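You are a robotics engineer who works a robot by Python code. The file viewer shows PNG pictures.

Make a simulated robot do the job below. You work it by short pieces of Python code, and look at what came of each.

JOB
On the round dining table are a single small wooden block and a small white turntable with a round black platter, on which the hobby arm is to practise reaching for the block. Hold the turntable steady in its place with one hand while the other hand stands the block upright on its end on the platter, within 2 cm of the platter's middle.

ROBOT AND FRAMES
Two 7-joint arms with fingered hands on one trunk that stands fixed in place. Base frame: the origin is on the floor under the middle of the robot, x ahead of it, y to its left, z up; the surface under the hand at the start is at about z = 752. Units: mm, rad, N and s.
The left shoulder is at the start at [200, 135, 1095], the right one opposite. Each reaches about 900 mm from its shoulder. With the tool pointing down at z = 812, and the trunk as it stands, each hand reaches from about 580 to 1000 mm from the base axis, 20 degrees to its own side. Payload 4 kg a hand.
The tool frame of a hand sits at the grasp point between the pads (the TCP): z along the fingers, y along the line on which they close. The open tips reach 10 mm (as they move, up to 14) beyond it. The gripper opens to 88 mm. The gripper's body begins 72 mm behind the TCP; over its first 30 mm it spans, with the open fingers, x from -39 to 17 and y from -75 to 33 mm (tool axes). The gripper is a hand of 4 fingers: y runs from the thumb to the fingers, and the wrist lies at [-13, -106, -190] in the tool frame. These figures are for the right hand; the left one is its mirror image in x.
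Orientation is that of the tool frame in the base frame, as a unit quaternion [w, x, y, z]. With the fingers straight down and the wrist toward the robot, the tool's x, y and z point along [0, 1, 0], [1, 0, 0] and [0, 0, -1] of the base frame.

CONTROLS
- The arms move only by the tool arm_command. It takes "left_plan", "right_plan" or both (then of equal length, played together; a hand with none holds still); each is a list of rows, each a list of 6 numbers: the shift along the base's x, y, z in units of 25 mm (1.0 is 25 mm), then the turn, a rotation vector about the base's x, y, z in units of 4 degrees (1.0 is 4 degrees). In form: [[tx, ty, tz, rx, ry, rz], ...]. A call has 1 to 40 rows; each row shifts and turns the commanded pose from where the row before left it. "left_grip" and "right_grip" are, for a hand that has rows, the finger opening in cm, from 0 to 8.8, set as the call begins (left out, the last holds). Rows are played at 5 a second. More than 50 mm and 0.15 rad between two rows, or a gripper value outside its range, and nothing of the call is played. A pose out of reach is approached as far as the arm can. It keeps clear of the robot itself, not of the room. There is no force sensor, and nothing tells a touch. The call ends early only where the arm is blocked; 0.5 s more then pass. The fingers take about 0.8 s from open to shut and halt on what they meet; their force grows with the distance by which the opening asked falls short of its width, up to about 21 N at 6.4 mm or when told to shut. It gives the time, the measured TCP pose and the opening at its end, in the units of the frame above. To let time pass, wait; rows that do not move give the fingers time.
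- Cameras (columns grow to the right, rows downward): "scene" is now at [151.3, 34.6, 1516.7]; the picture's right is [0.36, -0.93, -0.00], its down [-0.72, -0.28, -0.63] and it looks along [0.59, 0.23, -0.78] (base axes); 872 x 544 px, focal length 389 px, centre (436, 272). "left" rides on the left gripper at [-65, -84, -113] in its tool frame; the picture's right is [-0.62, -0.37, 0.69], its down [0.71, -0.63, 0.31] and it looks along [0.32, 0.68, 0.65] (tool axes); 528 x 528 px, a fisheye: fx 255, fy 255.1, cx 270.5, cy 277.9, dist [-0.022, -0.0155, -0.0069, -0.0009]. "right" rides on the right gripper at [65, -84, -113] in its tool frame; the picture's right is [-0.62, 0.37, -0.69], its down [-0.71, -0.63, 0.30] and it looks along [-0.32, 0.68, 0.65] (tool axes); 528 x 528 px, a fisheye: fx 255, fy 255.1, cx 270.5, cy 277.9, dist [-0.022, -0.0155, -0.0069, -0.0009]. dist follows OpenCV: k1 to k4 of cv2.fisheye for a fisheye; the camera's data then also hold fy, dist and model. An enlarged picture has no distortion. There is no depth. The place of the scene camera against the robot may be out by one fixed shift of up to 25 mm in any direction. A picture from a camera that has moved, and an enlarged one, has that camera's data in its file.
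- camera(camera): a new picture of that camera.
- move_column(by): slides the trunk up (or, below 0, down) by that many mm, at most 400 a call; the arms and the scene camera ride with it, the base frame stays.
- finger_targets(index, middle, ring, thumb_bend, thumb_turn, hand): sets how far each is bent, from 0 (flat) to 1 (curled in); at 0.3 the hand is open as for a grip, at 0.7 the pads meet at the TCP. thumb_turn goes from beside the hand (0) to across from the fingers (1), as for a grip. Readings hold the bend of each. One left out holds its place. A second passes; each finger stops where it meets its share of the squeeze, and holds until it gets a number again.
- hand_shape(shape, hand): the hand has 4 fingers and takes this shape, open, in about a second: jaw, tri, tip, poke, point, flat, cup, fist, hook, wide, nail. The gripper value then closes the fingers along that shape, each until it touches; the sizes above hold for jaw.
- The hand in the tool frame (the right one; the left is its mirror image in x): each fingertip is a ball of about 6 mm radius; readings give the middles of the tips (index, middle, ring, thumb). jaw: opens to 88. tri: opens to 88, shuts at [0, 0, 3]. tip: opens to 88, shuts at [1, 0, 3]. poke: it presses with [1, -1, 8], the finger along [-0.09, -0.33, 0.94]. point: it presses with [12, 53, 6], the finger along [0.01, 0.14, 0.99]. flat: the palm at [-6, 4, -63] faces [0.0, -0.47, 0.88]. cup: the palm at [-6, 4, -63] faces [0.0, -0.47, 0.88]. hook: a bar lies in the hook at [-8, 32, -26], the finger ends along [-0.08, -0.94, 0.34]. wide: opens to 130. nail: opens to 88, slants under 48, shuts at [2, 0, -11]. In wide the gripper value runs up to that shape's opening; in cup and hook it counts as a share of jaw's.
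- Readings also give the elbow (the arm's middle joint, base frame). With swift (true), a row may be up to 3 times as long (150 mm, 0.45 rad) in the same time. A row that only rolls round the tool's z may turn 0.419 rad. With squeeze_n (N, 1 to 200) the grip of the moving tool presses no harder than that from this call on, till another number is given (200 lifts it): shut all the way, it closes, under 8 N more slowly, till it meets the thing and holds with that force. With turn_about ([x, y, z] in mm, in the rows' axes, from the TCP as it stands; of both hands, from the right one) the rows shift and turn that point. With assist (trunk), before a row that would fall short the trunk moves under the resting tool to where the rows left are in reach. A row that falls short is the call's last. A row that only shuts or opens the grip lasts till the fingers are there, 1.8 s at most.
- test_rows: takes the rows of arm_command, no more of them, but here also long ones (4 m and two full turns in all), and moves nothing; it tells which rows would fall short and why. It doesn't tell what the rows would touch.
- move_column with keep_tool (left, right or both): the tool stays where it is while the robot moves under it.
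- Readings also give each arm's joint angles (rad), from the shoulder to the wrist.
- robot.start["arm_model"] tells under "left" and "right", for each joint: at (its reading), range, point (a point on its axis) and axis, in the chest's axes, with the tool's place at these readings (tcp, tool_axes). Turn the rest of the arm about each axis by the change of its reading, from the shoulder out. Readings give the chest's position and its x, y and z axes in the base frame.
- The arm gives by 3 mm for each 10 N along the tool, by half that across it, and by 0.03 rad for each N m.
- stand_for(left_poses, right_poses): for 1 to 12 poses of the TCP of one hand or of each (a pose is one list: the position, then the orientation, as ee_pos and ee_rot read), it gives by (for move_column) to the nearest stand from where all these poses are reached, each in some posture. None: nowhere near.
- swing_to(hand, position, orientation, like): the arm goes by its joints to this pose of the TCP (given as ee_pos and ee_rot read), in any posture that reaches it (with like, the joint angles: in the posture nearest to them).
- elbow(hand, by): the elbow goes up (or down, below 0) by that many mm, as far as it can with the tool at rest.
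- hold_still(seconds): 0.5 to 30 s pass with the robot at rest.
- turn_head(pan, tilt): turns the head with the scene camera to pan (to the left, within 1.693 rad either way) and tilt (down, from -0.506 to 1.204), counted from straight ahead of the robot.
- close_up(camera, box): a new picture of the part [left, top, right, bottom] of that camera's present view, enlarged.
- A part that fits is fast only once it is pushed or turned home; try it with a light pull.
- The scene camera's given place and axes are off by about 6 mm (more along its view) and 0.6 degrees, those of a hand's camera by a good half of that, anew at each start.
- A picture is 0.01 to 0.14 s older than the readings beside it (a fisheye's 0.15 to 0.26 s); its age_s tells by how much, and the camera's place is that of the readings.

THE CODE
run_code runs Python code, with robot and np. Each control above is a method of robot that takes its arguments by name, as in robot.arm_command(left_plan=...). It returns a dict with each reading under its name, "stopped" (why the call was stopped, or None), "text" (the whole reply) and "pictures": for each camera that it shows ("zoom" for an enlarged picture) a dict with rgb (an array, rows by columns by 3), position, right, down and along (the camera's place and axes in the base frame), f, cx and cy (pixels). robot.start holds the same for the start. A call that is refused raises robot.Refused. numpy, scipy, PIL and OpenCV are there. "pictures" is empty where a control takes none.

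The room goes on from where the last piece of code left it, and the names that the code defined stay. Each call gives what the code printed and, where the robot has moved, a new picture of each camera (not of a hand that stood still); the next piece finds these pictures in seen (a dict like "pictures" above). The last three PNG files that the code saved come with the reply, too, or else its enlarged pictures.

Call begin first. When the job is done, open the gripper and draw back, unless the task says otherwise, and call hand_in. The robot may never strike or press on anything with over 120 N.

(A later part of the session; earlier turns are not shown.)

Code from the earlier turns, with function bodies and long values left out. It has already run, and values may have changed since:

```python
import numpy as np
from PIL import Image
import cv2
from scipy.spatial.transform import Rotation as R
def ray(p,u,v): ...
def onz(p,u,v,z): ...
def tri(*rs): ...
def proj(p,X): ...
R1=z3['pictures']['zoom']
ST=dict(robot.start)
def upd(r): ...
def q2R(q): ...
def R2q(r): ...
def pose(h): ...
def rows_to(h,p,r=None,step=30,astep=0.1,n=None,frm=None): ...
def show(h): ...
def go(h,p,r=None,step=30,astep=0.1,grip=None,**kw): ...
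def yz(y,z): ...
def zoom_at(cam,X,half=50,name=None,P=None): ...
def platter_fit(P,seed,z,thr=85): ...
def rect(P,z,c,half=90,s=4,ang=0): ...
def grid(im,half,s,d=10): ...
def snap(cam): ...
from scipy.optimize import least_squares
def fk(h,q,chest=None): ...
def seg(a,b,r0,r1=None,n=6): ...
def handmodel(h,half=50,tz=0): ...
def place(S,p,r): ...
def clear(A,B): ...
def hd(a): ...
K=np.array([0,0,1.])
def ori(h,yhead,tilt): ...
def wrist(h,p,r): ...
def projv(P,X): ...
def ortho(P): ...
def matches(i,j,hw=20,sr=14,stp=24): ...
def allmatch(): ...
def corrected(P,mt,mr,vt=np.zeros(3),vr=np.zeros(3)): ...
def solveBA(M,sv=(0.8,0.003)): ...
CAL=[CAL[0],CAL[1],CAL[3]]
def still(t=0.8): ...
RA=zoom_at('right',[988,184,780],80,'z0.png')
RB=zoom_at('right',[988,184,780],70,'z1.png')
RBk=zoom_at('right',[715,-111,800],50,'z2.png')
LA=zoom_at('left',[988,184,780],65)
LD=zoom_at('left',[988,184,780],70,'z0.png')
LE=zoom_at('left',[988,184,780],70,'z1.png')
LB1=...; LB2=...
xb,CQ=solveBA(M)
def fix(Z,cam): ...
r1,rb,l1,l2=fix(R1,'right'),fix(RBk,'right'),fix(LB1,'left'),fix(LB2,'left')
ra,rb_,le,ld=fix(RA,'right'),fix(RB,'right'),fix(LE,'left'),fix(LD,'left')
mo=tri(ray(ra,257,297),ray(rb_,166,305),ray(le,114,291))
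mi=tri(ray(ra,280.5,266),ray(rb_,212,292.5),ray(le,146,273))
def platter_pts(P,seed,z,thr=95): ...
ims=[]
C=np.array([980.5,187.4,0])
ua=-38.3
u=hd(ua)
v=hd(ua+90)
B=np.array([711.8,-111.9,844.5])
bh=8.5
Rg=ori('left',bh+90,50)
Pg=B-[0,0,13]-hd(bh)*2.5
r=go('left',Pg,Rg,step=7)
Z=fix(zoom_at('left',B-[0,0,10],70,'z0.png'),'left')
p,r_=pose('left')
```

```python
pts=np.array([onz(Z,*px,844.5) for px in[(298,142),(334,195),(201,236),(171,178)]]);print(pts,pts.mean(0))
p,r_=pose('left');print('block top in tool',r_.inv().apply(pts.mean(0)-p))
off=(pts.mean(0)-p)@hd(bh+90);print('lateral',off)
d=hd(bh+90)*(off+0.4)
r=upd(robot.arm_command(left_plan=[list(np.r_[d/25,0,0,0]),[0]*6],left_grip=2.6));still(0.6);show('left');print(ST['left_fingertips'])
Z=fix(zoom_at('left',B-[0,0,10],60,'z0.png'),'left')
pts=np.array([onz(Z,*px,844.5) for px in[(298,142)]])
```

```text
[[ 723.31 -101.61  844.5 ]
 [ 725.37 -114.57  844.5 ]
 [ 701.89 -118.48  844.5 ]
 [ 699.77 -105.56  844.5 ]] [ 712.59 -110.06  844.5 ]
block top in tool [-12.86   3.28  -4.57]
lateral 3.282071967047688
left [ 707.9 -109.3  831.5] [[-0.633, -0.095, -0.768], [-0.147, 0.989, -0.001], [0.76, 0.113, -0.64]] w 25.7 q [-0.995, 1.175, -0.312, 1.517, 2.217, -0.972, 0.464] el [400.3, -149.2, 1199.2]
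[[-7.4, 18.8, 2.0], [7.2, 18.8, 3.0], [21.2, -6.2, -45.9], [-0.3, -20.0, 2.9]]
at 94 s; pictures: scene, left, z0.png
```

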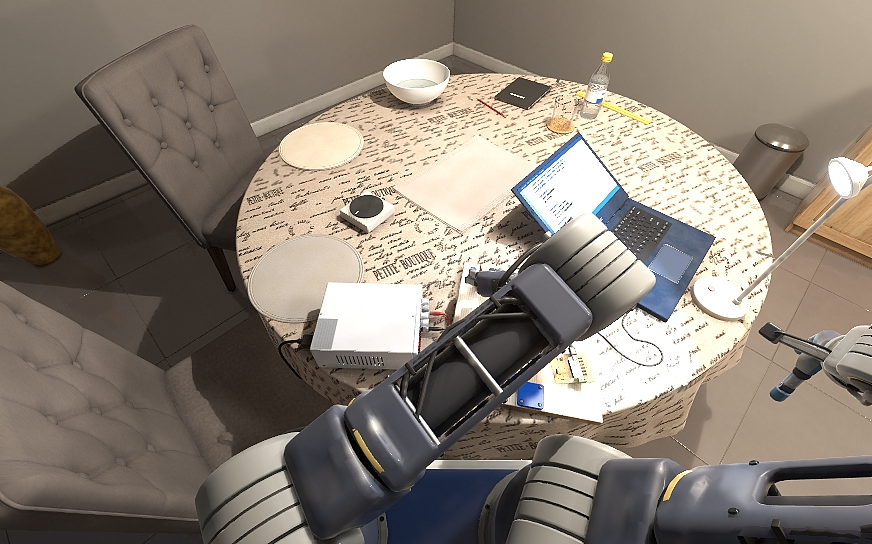

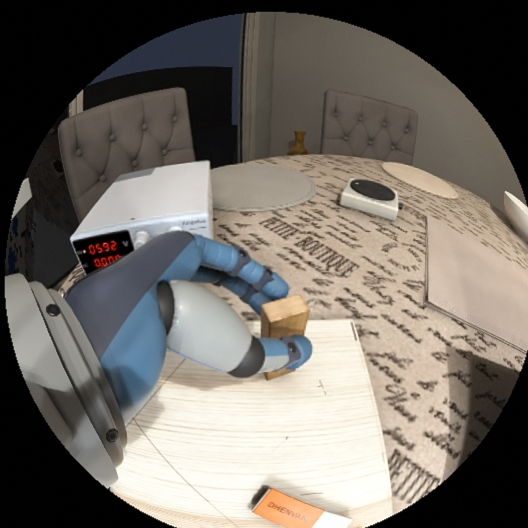

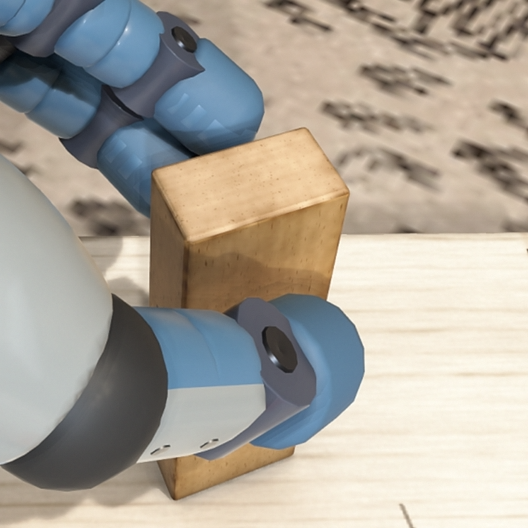

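```python
pts=np.array([onz(Z,*px,844.5) for px in[(307,127),(349,193),(187,242),(152,172)]]);print(pts.mean(0))
p,r_=pose('left');print('block top in tool',r_.inv().apply(pts.mean(0)-p))
Zpre=Z
d=hd(bh)*1.5
r=upd(robot.arm_command(left_plan=[list(np.r_[d/25,0,0,0]),[0]*6]))
r=upd(robot.arm_command(left_plan=[[0]*6]*5,left_grip=0,squeeze_n=7));still(0.8);show('left');print(ST['left_fingertips'],ST['left_bend'])
Z=fix(zoom_at('left',B-[0,0,10],60,'z0.png'),'left')
```

```text
[ 711.72 -110.79  844.5 ]
block top in tool [-12.26  -2.04  -5.59]
left [ 709.6 -106.9  831.5] [[-0.633, -0.095, -0.768], [-0.147, 0.989, -0.001], [0.76, 0.113, -0.64]] w 9.3 q [-0.993, 1.176, -0.312, 1.513, 2.217, -0.972, 0.463] el [401.5, -149.6, 1199.8]
[[-7.3, 11.2, 2.3], [7.5, 10.7, 3.7], [21.4, -3.9, -54.8], [-0.6, -10.6, 2.7]] [0.65, 0.65, 1.0, 0.66, 1.0]
at 97 s; pictures: scene, left, z0.png
```

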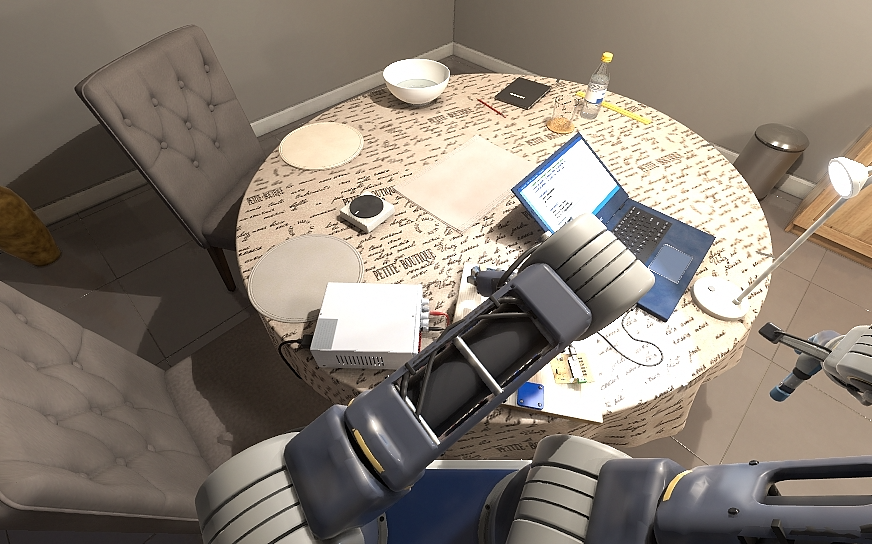

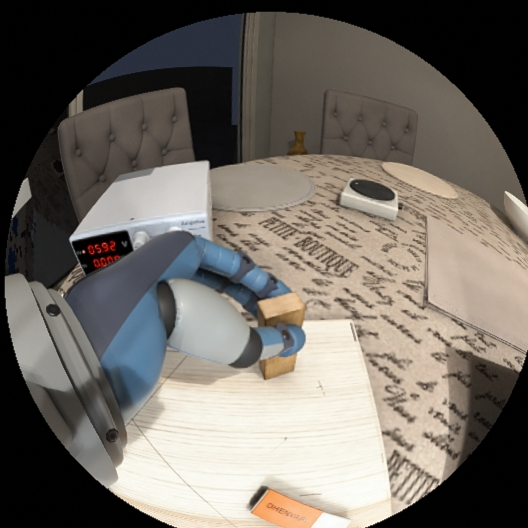

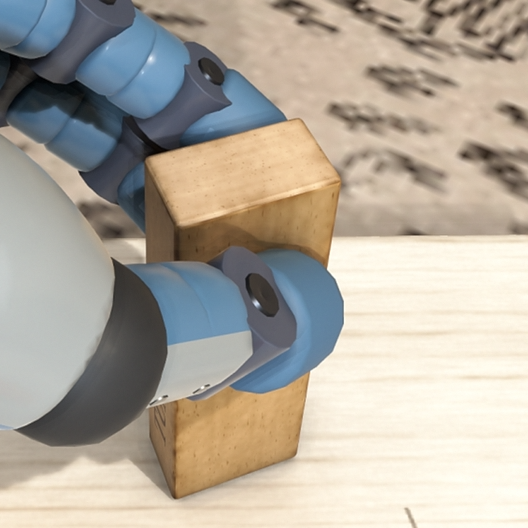

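```python
Zg=Z;pose_g=pose('left')
r=upd(robot.arm_command(left_plan=[[0,0,0.2,0,0,0]]*3+[[0,0,0.6,0,0,0]]*7));still();show('left');print(ST['left_fingertips'])
def zoombox(cam,box,name=None):
    z=robot.close_up(camera=cam,box=box)['pictures']['zoom']
    if name: Image.fromarray(z['rgb']).save(name)
    return fix(z,cam) if cam!='scene' else z
uu,vv=proj(Zg,B);print(Zg['cx'],Zg['cy'],Zg['f'])
Z=fix(zoom_at('left',pose('left')[0]+(B-[0,0,10]-pose_g[0]),60,'z0.png'),'left');print(Z['cx'],Z['cy'],Z['f'])
```

```text
left [ 710.2 -107.6  952.8] [[-0.633, -0.095, -0.768], [-0.147, 0.989, -0.001], [0.76, 0.113, -0.64]] w 8.8 q [-1.0, 0.906, -0.321, 1.611, 2.22, -1.065, 0.307] el [375.4, -113.6, 1291.5]
[[-7.3, 11.2, 2.3], [8.0, 11.0, 3.9], [21.0, -2.7, -54.8], [0.2, -10.8, 2.9]]
197.4 61.5 1025.6
183.6 53.3 1018.1
at 100 s; pictures: scene, left, z0.png
```

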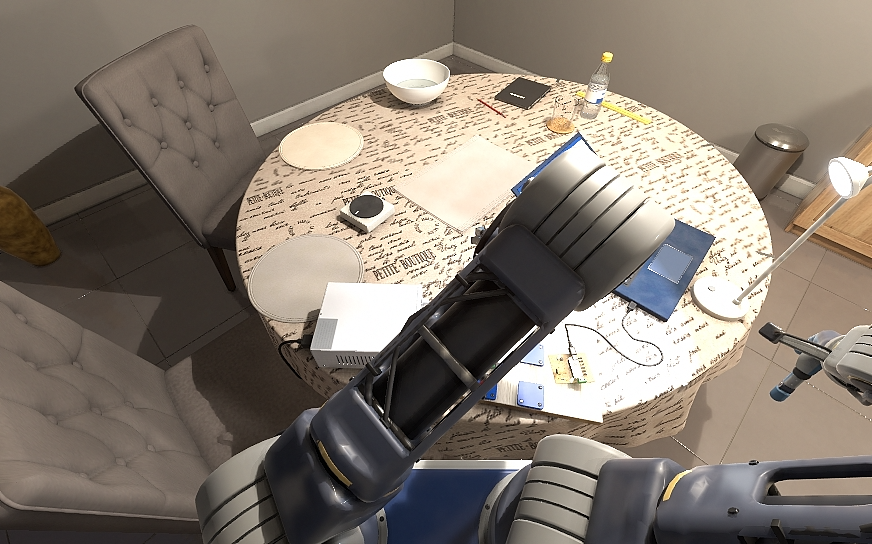

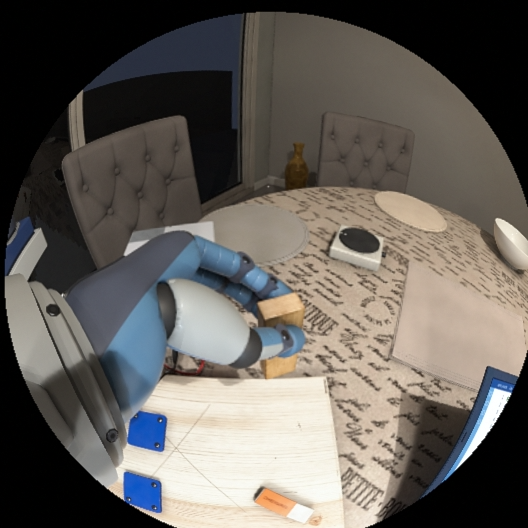

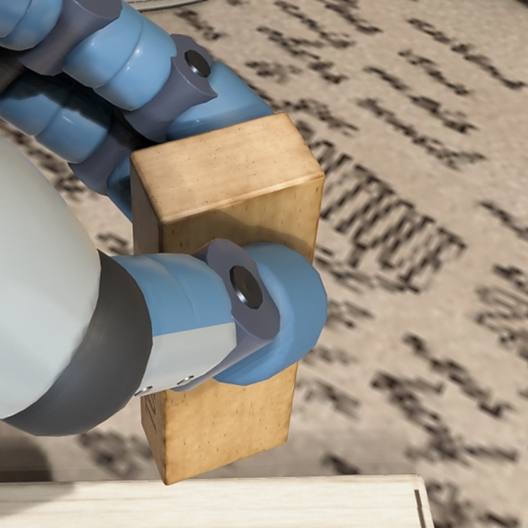

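```python
def bmodel(a=23.6,b=13.2,h=75,hb=None):
    return np.array([[a/2,b/2,0],[a/2,-b/2,0],[-a/2,-b/2,0],[-a/2,b/2,0],[-a/2,-b/2,-h],[a/2,-b/2,-h],[-a/2,b/2,-h]])
def pnp(Z,px,p0,r0,Mo=None):
    Mo=bmodel() if Mo is None else Mo
    idx=[i for i,q in enumerate(px) if q is not None];q=np.array([px[i] for i in idx],float)
    def f(x):
        X=(R.from_rotvec(x[3:])*r0).apply(Mo[idx])+p0+x[:3];a,b,_=projv(Z,X);return np.r_[a-q[:,0],b-q[:,1]]
    s=least_squares(f,np.zeros(6));rr=R.from_rotvec(s.x[3:])*r0
    print('top',p0+s.x[:3],'bottom',p0+s.x[:3]+rr.apply([0,0,-75]),'tilt deg',np.degrees(rr.apply([0,0,1])[:2]),'res',np.round(np.abs(s.fun).max(),1))
    return p0+s.x[:3],rr
rb0=R.from_euler('z',bh,degrees=True)
pnp(Zpre,[(307,127),(349,193),(187,242),(152,172),(175,499),(293,455),None],B,rb0)
pnp(Zg,[(300,118),(341,182),(177,227),(145,158),(176,498),(297,456),(150,437)],B,rb0)
bp,br=pnp(Z,[(286,112),(325,175),(161,223),(131,153),(167,485),(288,441),(141,423)],B+[0,0,120],rb0)
p,r_=pose('left');bt_tool=r_.inv().apply(bp-p);br_tool=r_.inv()*br
print(bt_tool)
r=go('left',[790,60,980],ori('left',60,50),step=25,astep=0.07)
r=go('left',[830,330,980],ori('left',18,50),step=25,astep=0.07);still();show('left')
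```

```text
top [ 711.94 -110.11  843.68] bottom [ 712.61 -109.51  768.68] tilt deg [-0.51 -0.45] res 2.1
top [ 711.45 -108.56  844.55] bottom [ 712.53 -110.36  769.58] tilt deg [-0.83  1.37] res 2.1
top [ 710.45 -107.97  965.51] bottom [ 712.91 -108.67  890.55] tilt deg [-1.88  0.54] res 2.1
[-9.88 -0.41 -7.99]
left [788.7  58.7 979.5] [[-0.562, 0.324, -0.761], [0.5, 0.866, -0.001], [0.659, -0.381, -0.648]] w 8.0 q [-0.557, 0.67, -0.414, 2.072, 0.538, -0.522, 1.101] el [419.8, 14.3, 1357.8]
left [831.  329.7 980.8] [[-0.197, 0.608, -0.769], [0.951, 0.309, 0.001], [0.239, -0.731, -0.639]] w 8.1 q [0.557, 0.93, -0.021, 1.381, -1.672, -0.864, 2.124] el [459.4, 301.0, 1279.9]
left [831.1 330.1 980.7] [[-0.197, 0.607, -0.77], [0.95, 0.311, 0.002], [0.241, -0.731, -0.638]] w 8.6 q [0.559, 0.93, -0.021, 1.382, -1.67, -0.862, 2.121] el [459.4, 301.0, 1279.9]
at 106 s; pictures: scene, left
```

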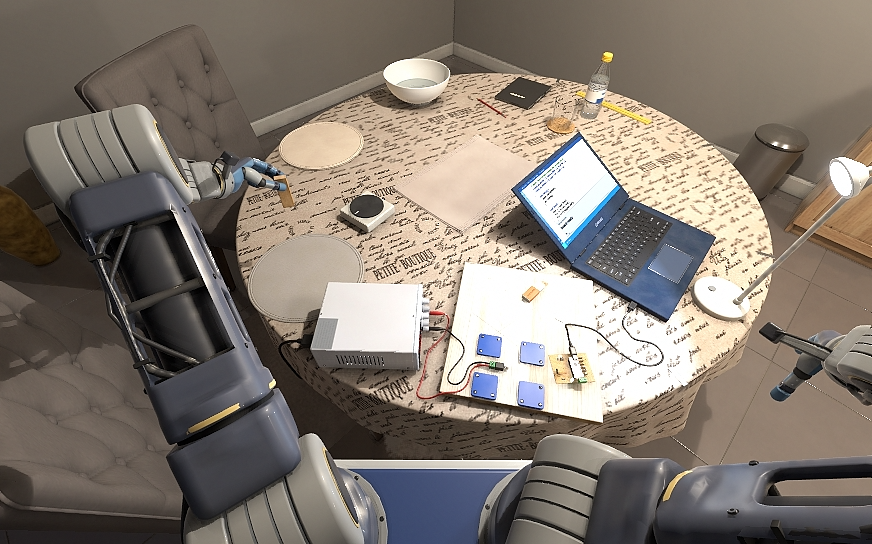

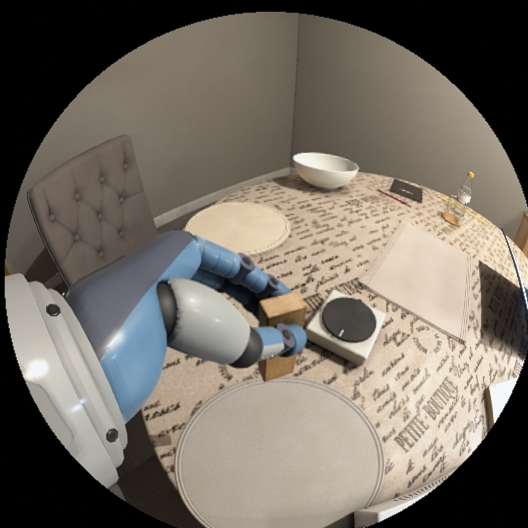

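```python
Rh=R.from_rotvec(-v*np.radians(4))*ori('right',ua,45)
print('y axis',Rh.apply([0,1,0]))
Ph=C-v*26+K*770
tips=np.array([[5.5,59,-3],[-9,60,-3.5],[-23,60,-6],[0,-59,-4.5]])
T=Rh.apply(tips)+Ph-C;print(np.c_[T@u,T@v,T[:,2]])
Rp=ori('left',18,50);Pp=C+K*849
print('wrists',wrist('right',Ph,Rh),wrist('left',Pp,Rp))
print(clear(place(handmodel('right',60,-4),Ph,Rh),place(handmodel('left',25,2),Pp,Rp)))
print(robot.stand_for(left_poses=[list(Pp)+R2q(Rp),list(Pp+[0,0,50])+R2q(Rp)],right_poses=[list(Ph)+R2q(Rh),list(Ph+[0,0,50])+R2q(Rh)])['text'])
for zs in(1095,1035,1000):
    print(zs,np.linalg.norm(wrist('right',Ph,Rh)-[200,-135,zs]),np.linalg.norm(wrist('left',Pp,Rp)-[200,135,zs]))
```

```text
y axis [ 0.78 -0.62  0.07]
[[ 58.44 -24.23 780.11]
 [ 60.13 -34.84 770.31]
 [ 60.69 -46.51 762.19]
 [-59.08 -29.18 769.06]]
wrists [785.59 125.29 887.46] [832.13 301.02 961.17]
(np.float64(21.476719832144624), np.int64(54), np.int64(5))
by: None
1095 673.6002379612016 667.1270172934613
1035 657.5958795987146 657.7225747778905
1000 650.637732816121 654.7182295751742
at 106 s; pictures: scene
```

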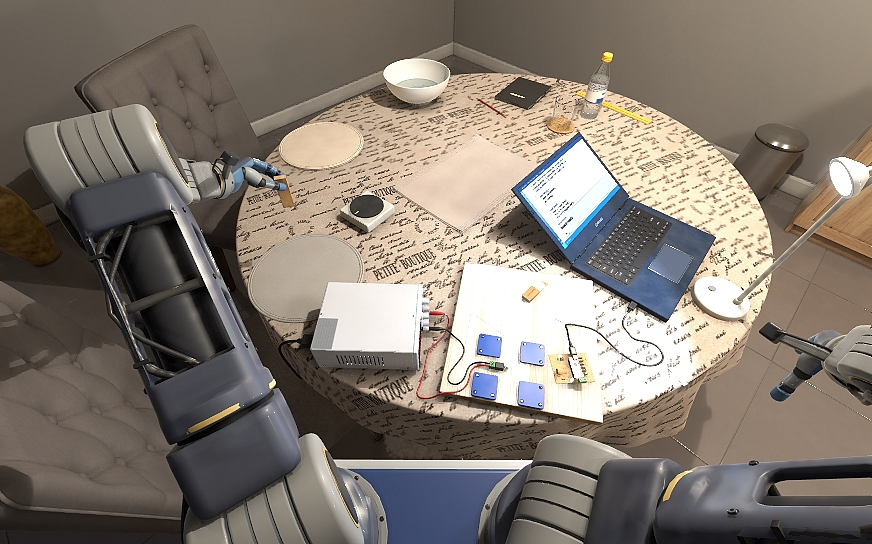

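```python
for nm,kw in(('L',dict(left_poses=[list(Pp)+R2q(Rp)])),('L+50',dict(left_poses=[list(Pp+[0,0,50])+R2q(Rp)])),('R',dict(right_poses=[list(Ph)+R2q(Rh)])),('R+50',dict(right_poses=[list(Ph+[0,0,50])+R2q(Rh)])),('LR',dict(left_poses=[list(Pp)+R2q(Rp)],right_poses=[list(Ph)+R2q(Rh)]))):
    print(nm,robot.stand_for(**kw)['text'])
def path(h,wps,step=40,astep=0.12):
    rows=[];frm=pose(h)
    for p_,r_ in wps:
        rows+=rows_to(h,p_,r_,step,astep,frm=frm);frm=(np.array(p_,float),r_)
    return rows
print(robot.test_rows(left_plan=path('left',[(Pp+[0,0,50],Rp),(Pp,Rp)]))['text'])
rows=path('right',[([680,-180,960],ori('right',-20,10)),([860,40,920],ori('right',-30,30)),(Ph+[0,0,70],Rh),(Ph,Rh)])
print(len(rows),robot.test_rows(right_plan=rows)['text'])
```

```text
L by: None
L+50 by: None
R by: -200.0
R+50 by: -100.0
LR by: None
every row is in reach
left fingertips at the last pose, as now bent (base frame): [[993.0, 184.0, 850.0], [989.0, 193.0, 840.0], [960.0, 240.0, 867.0], [970.0, 183.0, 845.0]]
26 every row is in reach
right fingertips at the last pose, as now bent (base frame): [[1007.0, 140.0, 773.0], [1002.0, 132.0, 763.0], [995.0, 122.0, 755.0], [926.0, 198.0, 764.0]]
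at 106 s; pictures: scene
```

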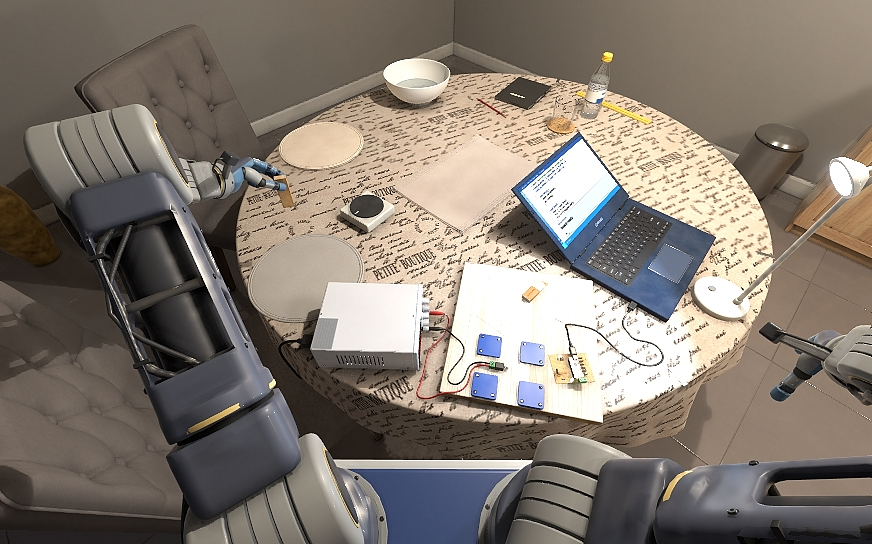

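```python
for th,ro in((45,4),(48,4.5),(50,5)):
    Rh_=R.from_rotvec(-v*np.radians(ro))*ori('right',ua,th)
    T=Rh_.apply(tips)+Ph-C
    print(th,T[:,2],T@v,[(yh,round(clear(place(handmodel('right',60,-4),Ph,Rh_),place(handmodel('left',25,2),Pp,ori('left',yh,50)))[0]),round(np.linalg.norm(wrist('left',Pp,ori('left',yh,50))-[200,135,1035]))) for yh in(12,15,18)])
r=upd(robot.move_column(by=-50));print(r['stopped'],r['chest position']);show('left');show('right')
r=upd(robot.hand_shape(shape='wide',hand='right'))
r=go('right',[680,-180,960],ori('right',-20,10),step=35,grip=13)
r=go('right',[860,40,930],ori('right',-30,30),step=30)
still();show('left');print(ST['right_fingertips'])
```

```text
45 [780.11 770.31 762.19 769.06] [-24.23 -34.84 -46.51 -29.18] [(12, 33, 674), (15, 27, 666), (18, 21, 658)]
48 [780.7  770.37 761.67 768.37] [-24.55 -34.62 -45.85 -29.34] [(12, 40, 674), (15, 34, 666), (18, 28, 658)]
50 [781.26 770.6  761.52 767.74] [-24.76 -34.47 -45.38 -29.45] [(12, 44, 674), (15, 39, 666), (18, 33, 658)]
None [202.0, -0.1, 1045.9]
left [830.8 329.4 931.4] [[-0.197, 0.607, -0.77], [0.95, 0.311, 0.002], [0.241, -0.731, -0.638]] w 8.6 q [0.56, 0.932, -0.016, 1.382, -1.67, -0.859, 2.117] el [463.1, 300.2, 1229.3]
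right [ 401.7 -518.9  930.8] [[0.762, 0.647, 0.004], [0.647, -0.762, 0.001], [0.004, 0.001, -1.0]] w 85.5 q [2.039, 0.487, 0.991, 2.318, 1.086, -0.204, -1.503] el [144.7, -315.0, 1355.7]
right [ 679.  -179.3  959.9] [[0.343, 0.923, 0.172], [0.938, -0.347, -0.009], [0.051, 0.164, -0.985]] w 129.5 q [1.07, 0.602, 1.176, 2.18, 1.459, -0.524, -1.401] el [333.8, -305.3, 1331.7]
right [861.4  41.9 928.9] [[0.425, 0.755, 0.499], [0.869, -0.494, 0.007], [0.252, 0.431, -0.867]] w 129.5 q [0.361, 1.049, 1.049, 1.576, 1.223, -0.766, -0.93] el [514.1, -219.9, 1208.5]
left [830.9 329.8 931. ] [[-0.195, 0.606, -0.771], [0.951, 0.31, 0.004], [0.241, -0.732, -0.637]] w 8.8 q [0.56, 0.929, -0.017, 1.384, -1.67, -0.86, 2.119] el [463.1, 300.2, 1229.3]
[[4.3, 70.6, -12.3], [-9.6, 70.8, -11.2], [-23.9, 71.1, -13.7], [-0.6, -70.3, -12.6]]
at 115 s; pictures: scene, right, left
```

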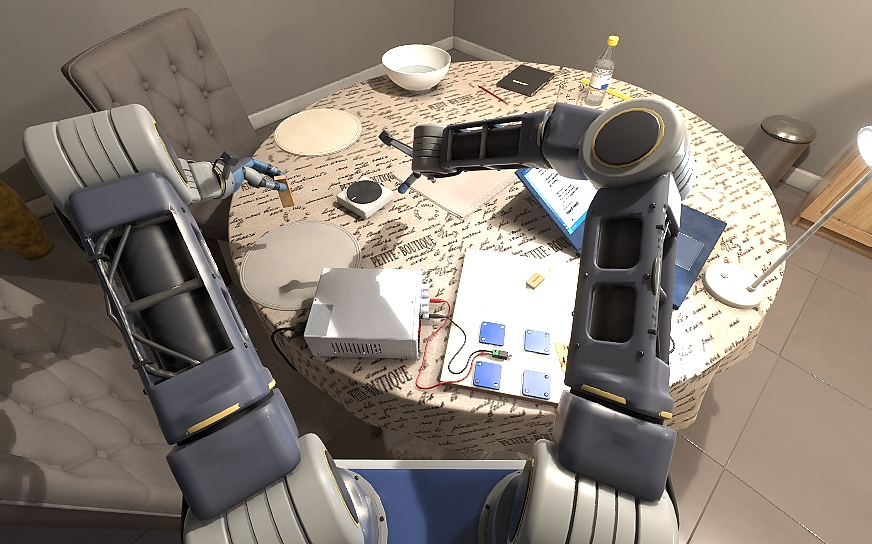

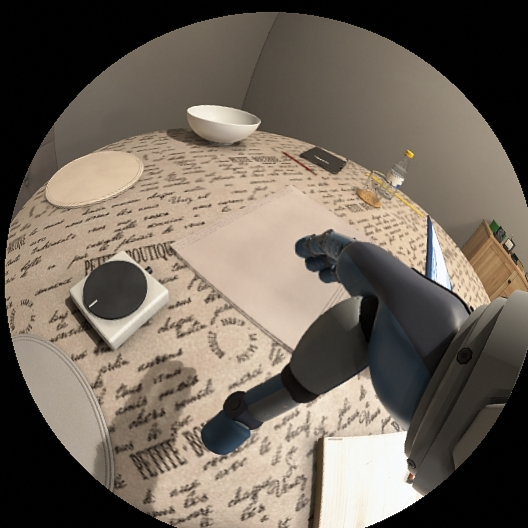

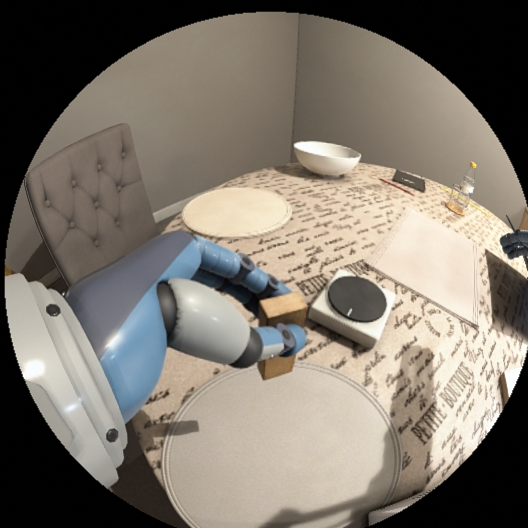

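```python
Rh=R.from_rotvec(-v*np.radians(4.5))*ori('right',ua,48)
Ph=C-v*27+K*770.5
r=go('right',Ph+K*42-v*6,Rh,step=20);still();show('right')
def tipsuv(h):
    p,r_=pose(h);T=p+r_.apply(ST[h+'_fingertips'])-C;return np.c_[T@u,T@v,T[:,2]]
print(tipsuv('right'))
print(fk('right',ST['right_joint angles'])[2][3:6])
Z=fix(zoom_at('right',C+K*785-v*15,110,'z0.png'),'right')
Image.fromarray(grid(rect(Z,779,C,80,4,np.radians(ua)),80,4)).save('z1.png')
Zl=fix(zoom_at('left',C+K*790,70,'z2.png'),'left')
```

```text
right [957.8 160.  812.7] [[0.372, 0.557, 0.743], [0.78, -0.621, 0.075], [0.503, 0.551, -0.665]] w 129.5 q [-0.026, 1.524, 1.0, 0.963, 0.682, -0.726, -0.463] el [560.1, -94.5, 1043.9]
right [957.7 160.  812.7] [[0.37, 0.557, 0.743], [0.779, -0.622, 0.078], [0.505, 0.55, -0.665]] w 129.5 q [-0.026, 1.524, 1.0, 0.965, 0.681, -0.728, -0.461] el [560.1, -94.5, 1043.9]
[[ 68.56 -42.28 829.56]
 [ 69.58 -50.73 818.51]
 [ 70.52 -62.13 809.57]
 [-71.66 -45.08 815.17]]
[[ 560.03  -93.43 1042.62]
 [ 648.75  -38.13 1012.88]
 [ 773.07  115.52  922.44]]
at 118 s; pictures: scene, right, z0.png, z1.png, z2.png
```

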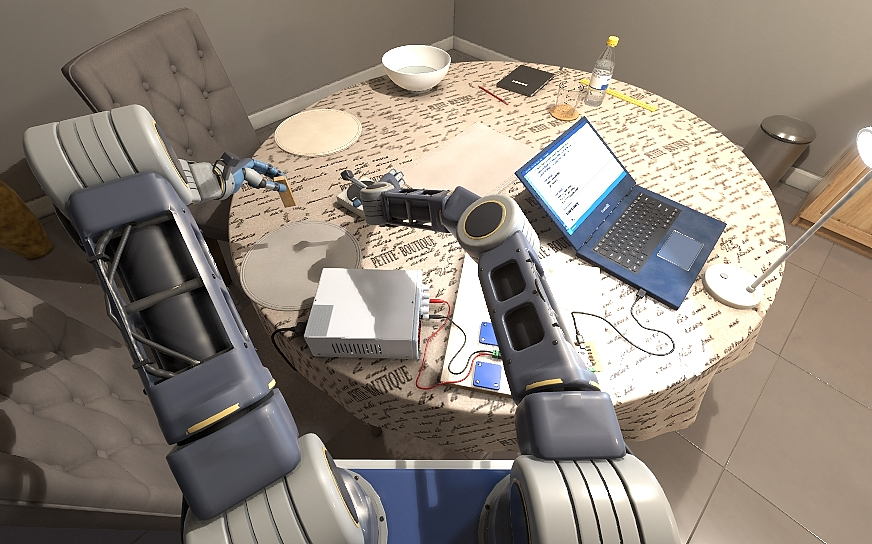

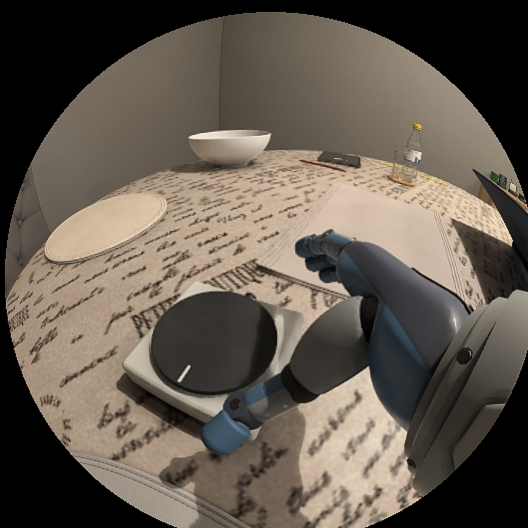

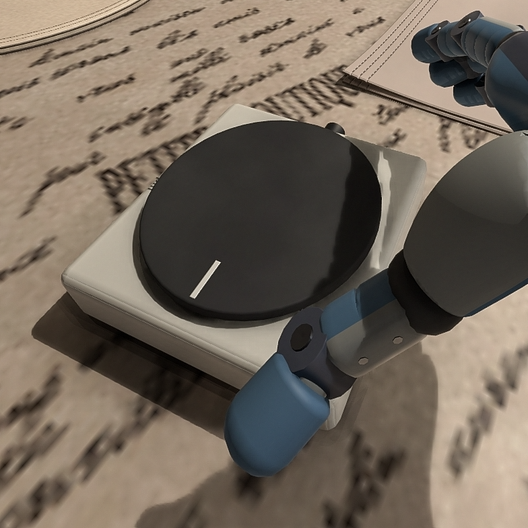

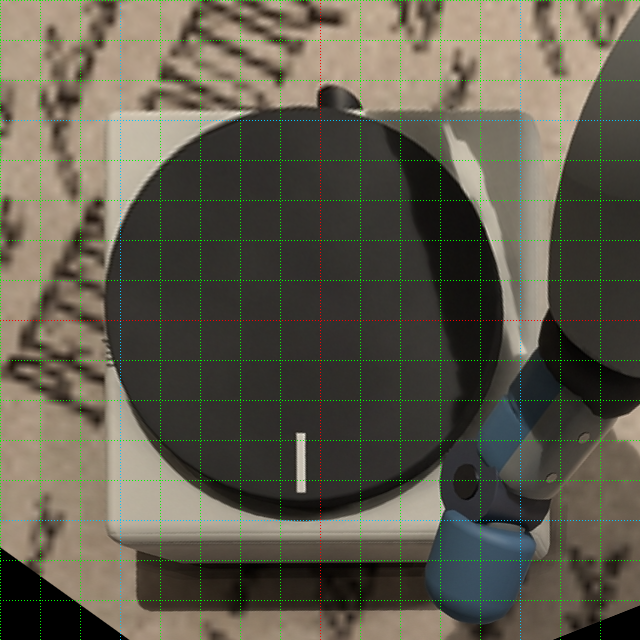

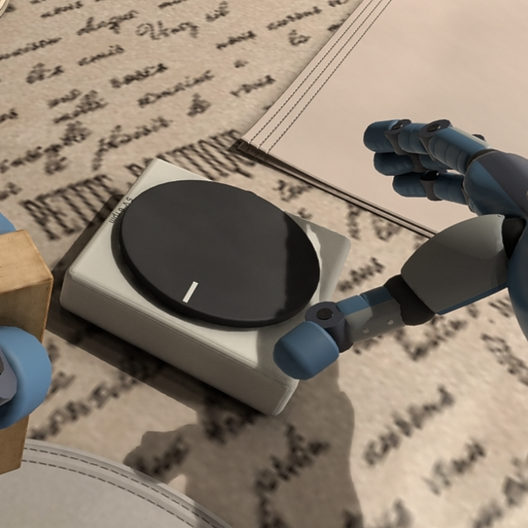

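```python
r=go('right',Ph+K*12,Rh,step=6);still();show('right')
print(tipsuv('right'),ST['right_bend'])
Z=fix(zoom_at('right',C+K*785-v*15,110,'z0.png'),'right')
Zl=fix(zoom_at('left',C+K*785-v*20,55,'z2.png'),'left')
```

```text
right [963.5 165.6 782.6] [[0.367, 0.562, 0.741], [0.785, -0.615, 0.078], [0.499, 0.553, -0.667]] w 129.5 q [-0.075, 1.592, 0.979, 0.846, 0.667, -0.668, -0.464] el [558.0, -78.3, 1020.8]
right [963.4 165.6 782.4] [[0.368, 0.562, 0.74], [0.786, -0.614, 0.075], [0.497, 0.554, -0.668]] w 129.5 q [-0.075, 1.592, 0.979, 0.846, 0.667, -0.668, -0.464] el [558.0, -78.3, 1020.8]
[[ 69.66 -33.6  799.12]
 [ 70.74 -42.09 788.11]
 [ 71.77 -53.52 779.21]
 [-70.56 -37.83 785.08]] [0.13, 0.15, 0.12, 0.0, 1.0]
at 121 s; pictures: scene, right, z0.png, z2.png
```

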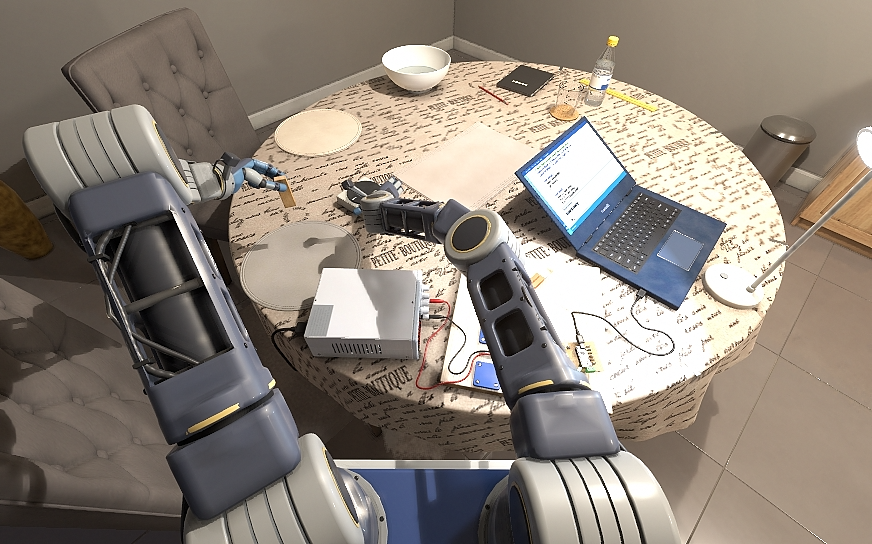

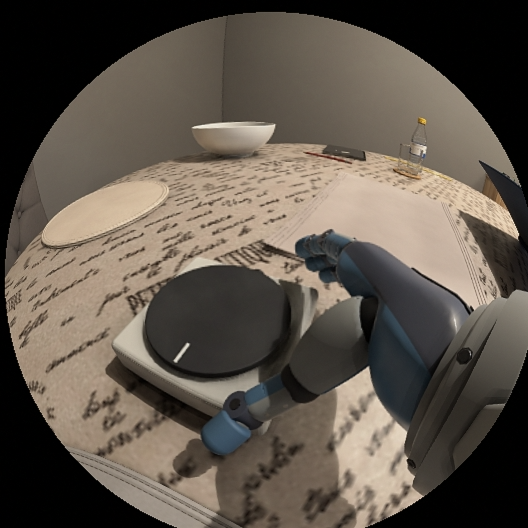

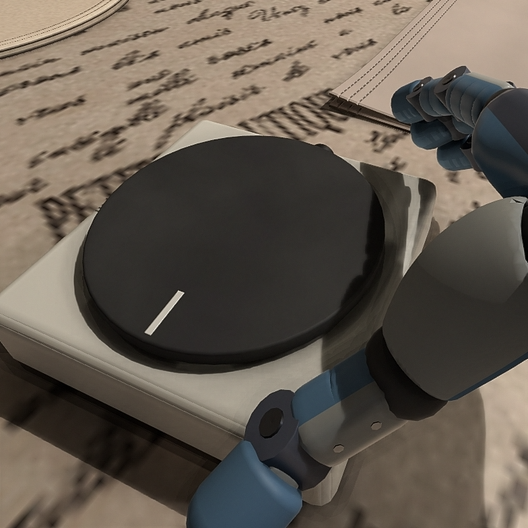

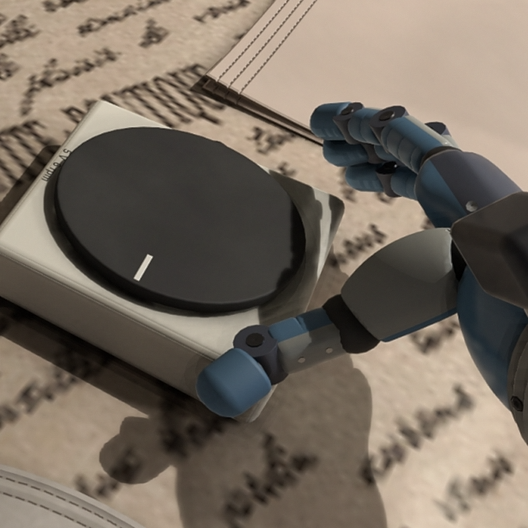

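```python
r=go('right',Ph-u*0.5,Rh,step=4);still(0.5)
r=upd(robot.arm_command(right_plan=[[0]*6]*3,right_grip=11.8,squeeze_n=7));still();show('right')
print(tipsuv('right'),ST['right_bend'])
Z=fix(zoom_at('right',C+K*785-v*15,120,'z0.png'),'right')
Zl=fix(zoom_at('left',C+K*785-v*20,55,'z2.png'),'left')
```

```text
right [963.7 164.7 774.8] [[0.375, 0.556, 0.741], [0.781, -0.62, 0.07], [0.499, 0.553, -0.667]] w 129.9 q [-0.086, 1.609, 0.976, 0.82, 0.67, -0.661, -0.463] el [552.8, -76.0, 1008.2]
right [964.6 167.3 776.3] [[0.383, 0.552, 0.74], [0.779, -0.624, 0.062], [0.496, 0.553, -0.669]] w 117.7 q [-0.091, 1.607, 0.979, 0.813, 0.689, -0.66, -0.476] el [552.1, -72.1, 1015.0]
[[ 63.99 -28.2  789.13]
 [ 65.03 -36.84 777.97]
 [ 65.04 -48.2  770.17]
 [-66.64 -29.07 779.04]] [0.19, 0.2, 0.18, 0.0, 1.0]
at 125 s; pictures: scene, right, z0.png, z2.png
```

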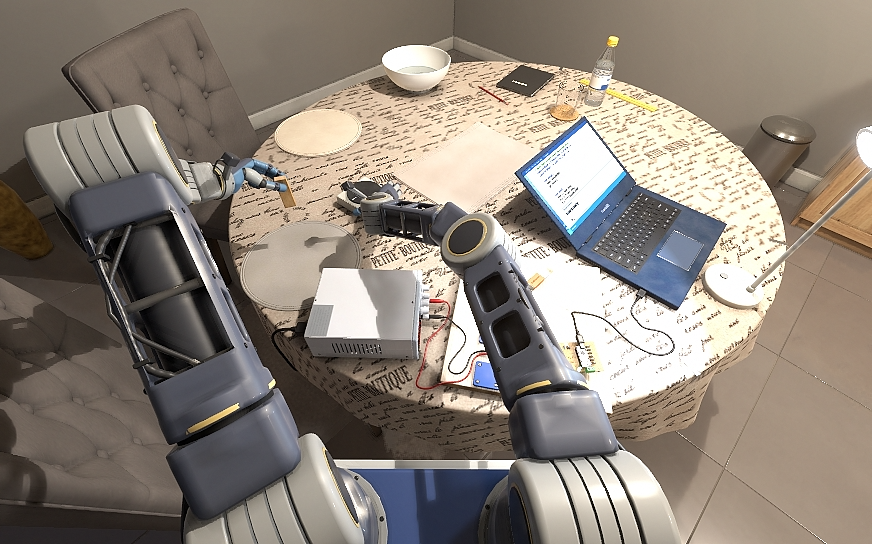

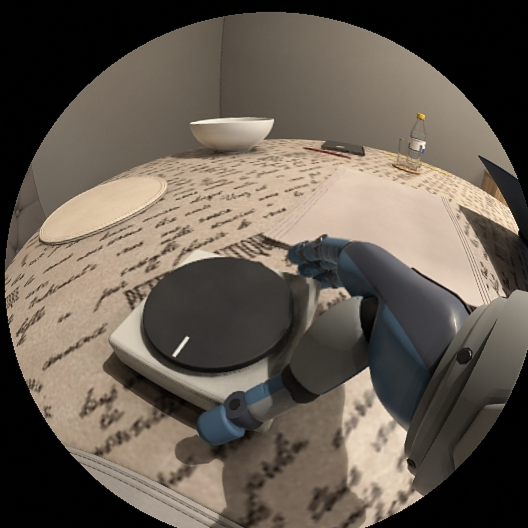

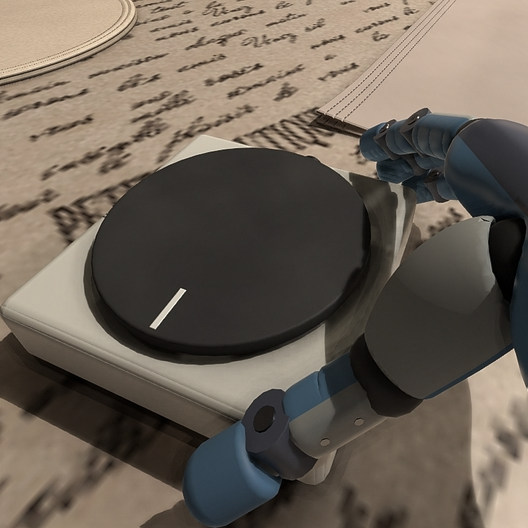

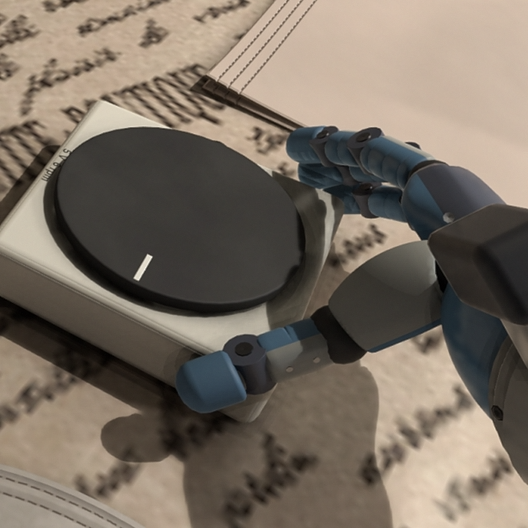

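```python
p,r_=pose('right')
for nm,a,b in(('thumb IP disc',(264,417),(244,349)),('index DIP disc',(381,129),(325,133)),('index PIP disc',(414,116),(368,134))):
    X,e=tri(ray(Z,*a),ray(Zl,*b));print(nm,'tool',r_.inv().apply(X-p),'uvz',(X-C)@u,(X-C)@v,X[2],e)
r=upd(robot.arm_command(right_plan=[[0,0,0.2,0,0,0]]*3));still();show('right');print(tipsuv('right'),ST['right_fingertips'],ST['right_bend'])
Z=fix(zoom_at('right',C+K*785-v*15,120,'z0.png'),'right')
Zl=fix(zoom_at('left',C+K*785-v*20,55,'z2.png'),'left')
```

```text
thumb IP disc tool [ 10.02 -57.68 -29.61] uvz -59.388932837792744 -40.47757413949529 799.9466458292422 [0.9, 0.9]
index DIP disc tool [ 18.49  46.62 -29.44] uvz 44.359635267264466 -35.36238743086509 812.5984112332961 [2.4, 2.4]
index PIP disc tool [ 18.77  41.36 -46.32] uvz 38.310743733366074 -47.65825397694612 823.776113604845 [2.2, 2.2]
right [964.6 165.9 785.7] [[0.37, 0.562, 0.74], [0.781, -0.619, 0.079], [0.502, 0.549, -0.668]] w 120.2 q [-0.084, 1.587, 0.974, 0.84, 0.682, -0.675, -0.469] el [557.8, -72.4, 1019.6]
[[ 64.64 -28.97 799.61]
 [ 65.92 -37.61 788.48]
 [ 66.12 -48.96 780.67]
 [-64.21 -32.16 786.21]] [[5.1, 64.7, -7.5], [-9.0, 65.1, -6.4], [-22.4, 64.7, -9.6], [0.5, -64.8, -7.9]] [0.19, 0.2, 0.18, 0.0, 1.0]
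at 127 s; pictures: scene, right, z0.png, z2.png
```

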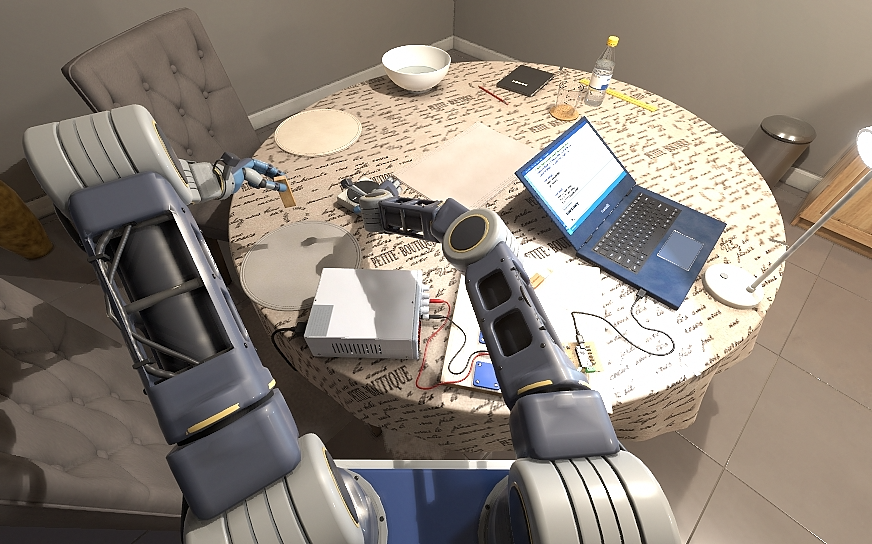

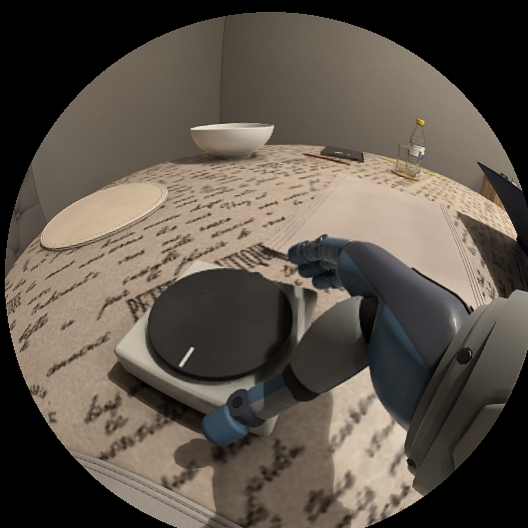

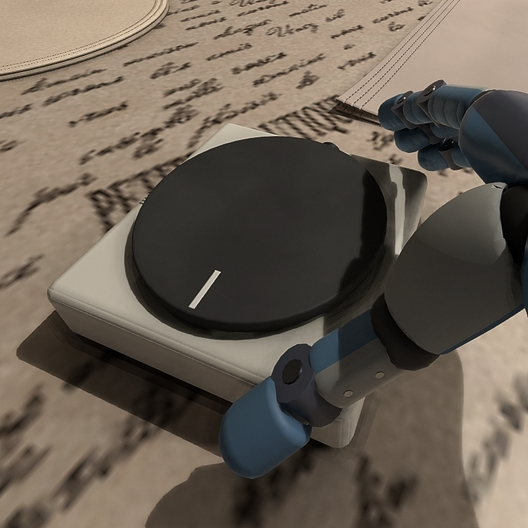

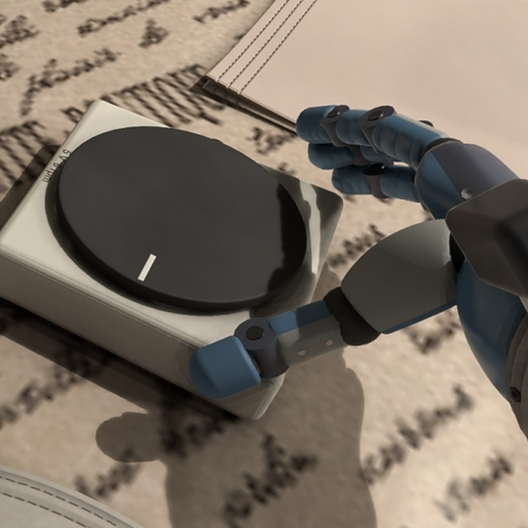

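```python
Rh=R.from_rotvec(-v*np.radians(3.5))*ori('right',ua,48)
Ph=C-v*24-u*1.5+K*778
r=upd(robot.arm_command(right_plan=[[0]*6]*2,right_grip=13));still(0.5)
r=go('right',Ph,Rh,step=3);still(0.6);show('right');print(Ph,tipsuv('right'),ST['right_bend'])
r=upd(robot.arm_command(right_plan=[[0]*6]*6,right_grip=10.2,squeeze_n=7));still();show('right')
print(tipsuv('right'),ST['right_fingertips'],ST['right_bend'])
Z=fix(zoom_at('right',C+K*785-v*15,120,'z0.png'),'right')
Zl=fix(zoom_at('left',C+K*785-v*20,55,'z2.png'),'left')
```

```text
right [964.6 171.6 779. ] [[0.378, 0.55, 0.745], [0.782, -0.62, 0.06], [0.495, 0.56, -0.664]] w 129.8 q [-0.096, 1.604, 0.976, 0.812, 0.693, -0.658, -0.471] el [554.0, -71.2, 1012.8]
right [964.7 171.6 779.3] [[0.378, 0.55, 0.744], [0.782, -0.621, 0.062], [0.496, 0.558, -0.665]] w 129.8 q [-0.096, 1.602, 0.977, 0.812, 0.693, -0.658, -0.471] el [554.0, -71.2, 1012.8]
[964.45 169.5  778.  ] [[ 65.91 -27.45 795.48]
 [ 67.97 -36.88 784.43]
 [ 68.86 -48.8  776.08]
 [-73.4  -32.08 782.99]] [0.13, 0.15, 0.12, 0.0, 1.0]
right [965.2 168.  780.6] [[0.377, 0.55, 0.746], [0.779, -0.624, 0.066], [0.501, 0.556, -0.663]] w 103.1 q [-0.094, 1.6, 0.976, 0.815, 0.689, -0.663, -0.468] el [554.0, -70.1, 1013.2]
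[[ 50.96 -20.95 786.63]
 [ 60.6  -32.44 779.08]
 [ 61.57 -44.57 770.77]
 [-58.38 -26.84 779.92]] [[4.7, 51.2, 1.3], [-9.0, 60.4, -1.8], [-23.3, 60.9, -5.3], [0.7, -58.3, -4.0]] [0.31, 0.23, 0.22, 0.0, 1.0]
at 132 s; pictures: scene, right, z0.png, z2.png
```

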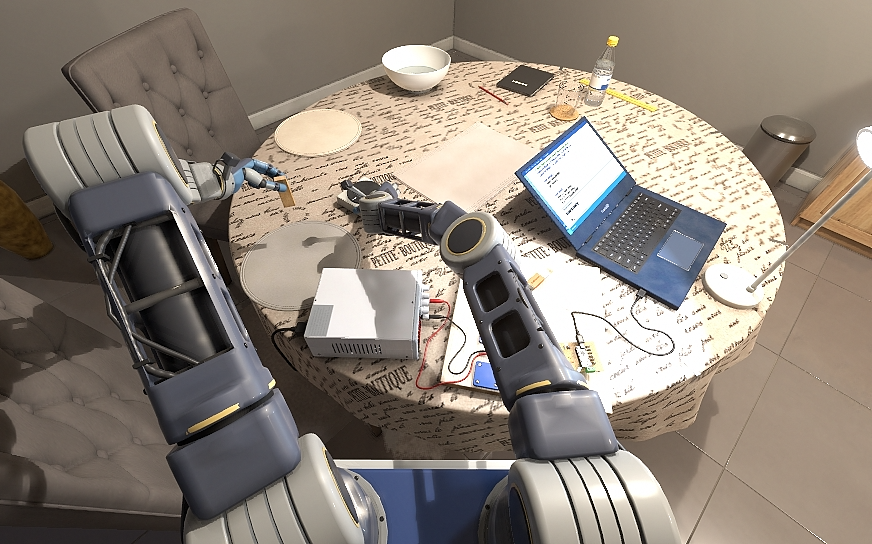

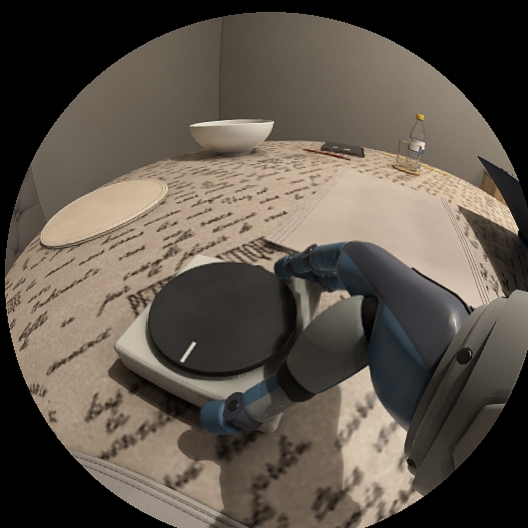

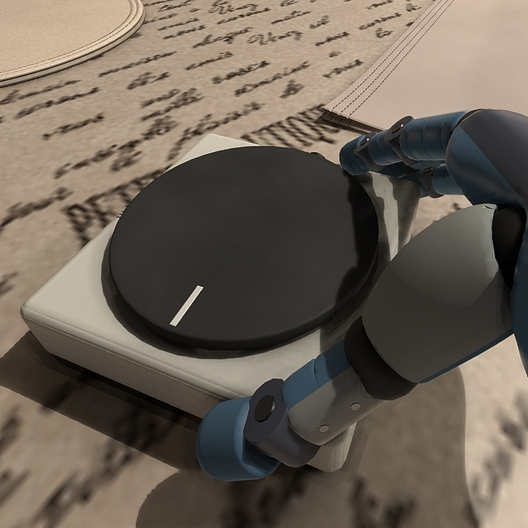

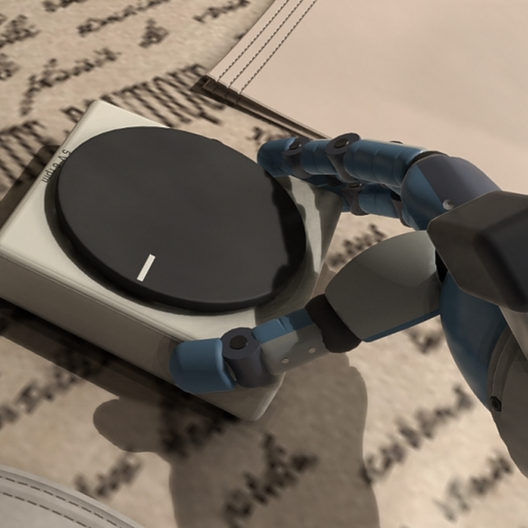

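```python
r=upd(robot.arm_command(right_plan=[[0,0,-0.04,0,0,0]]*2));still();show('right');print(tipsuv('right'),ST['right_bend'])
p,r_=pose('left');show('left');print(ST['left_fingertips'])
Zb=fix(zoom_at('left',p+r_.apply(bt_tool)-K*10,60,'z0.png'),'left')
Zs=zoom_at('scene',p-K*25,22,'z1.png')
Zl=fix(zoom_at('left',C+K*785-v*20,55,'z2.png'),'left')
```

```text
right [964.3 168.3 779.1] [[0.377, 0.551, 0.744], [0.777, -0.625, 0.069], [0.503, 0.552, -0.665]] w 101.5 q [-0.093, 1.602, 0.974, 0.815, 0.684, -0.663, -0.463] el [553.3, -71.0, 1011.2]
[[ 49.87 -21.24 786.47]
 [ 59.69 -32.91 777.77]
 [ 60.66 -45.06 769.49]
 [-60.   -26.62 778.65]] [0.3, 0.23, 0.21, 0.0, 1.0]
left [831.5 330.6 929.4] [[-0.195, 0.606, -0.771], [0.951, 0.31, 0.004], [0.241, -0.732, -0.637]] w 9.5 q [0.56, 0.932, -0.016, 1.384, -1.669, -0.859, 2.115] el [462.4, 301.5, 1229.0]
[[-6.9, 11.5, 2.4], [7.4, 11.0, 2.5], [21.0, -2.7, -54.8], [0.2, -11.3, 3.1]]
at 134 s; pictures: scene, z0.png, z1.png, z2.png
```

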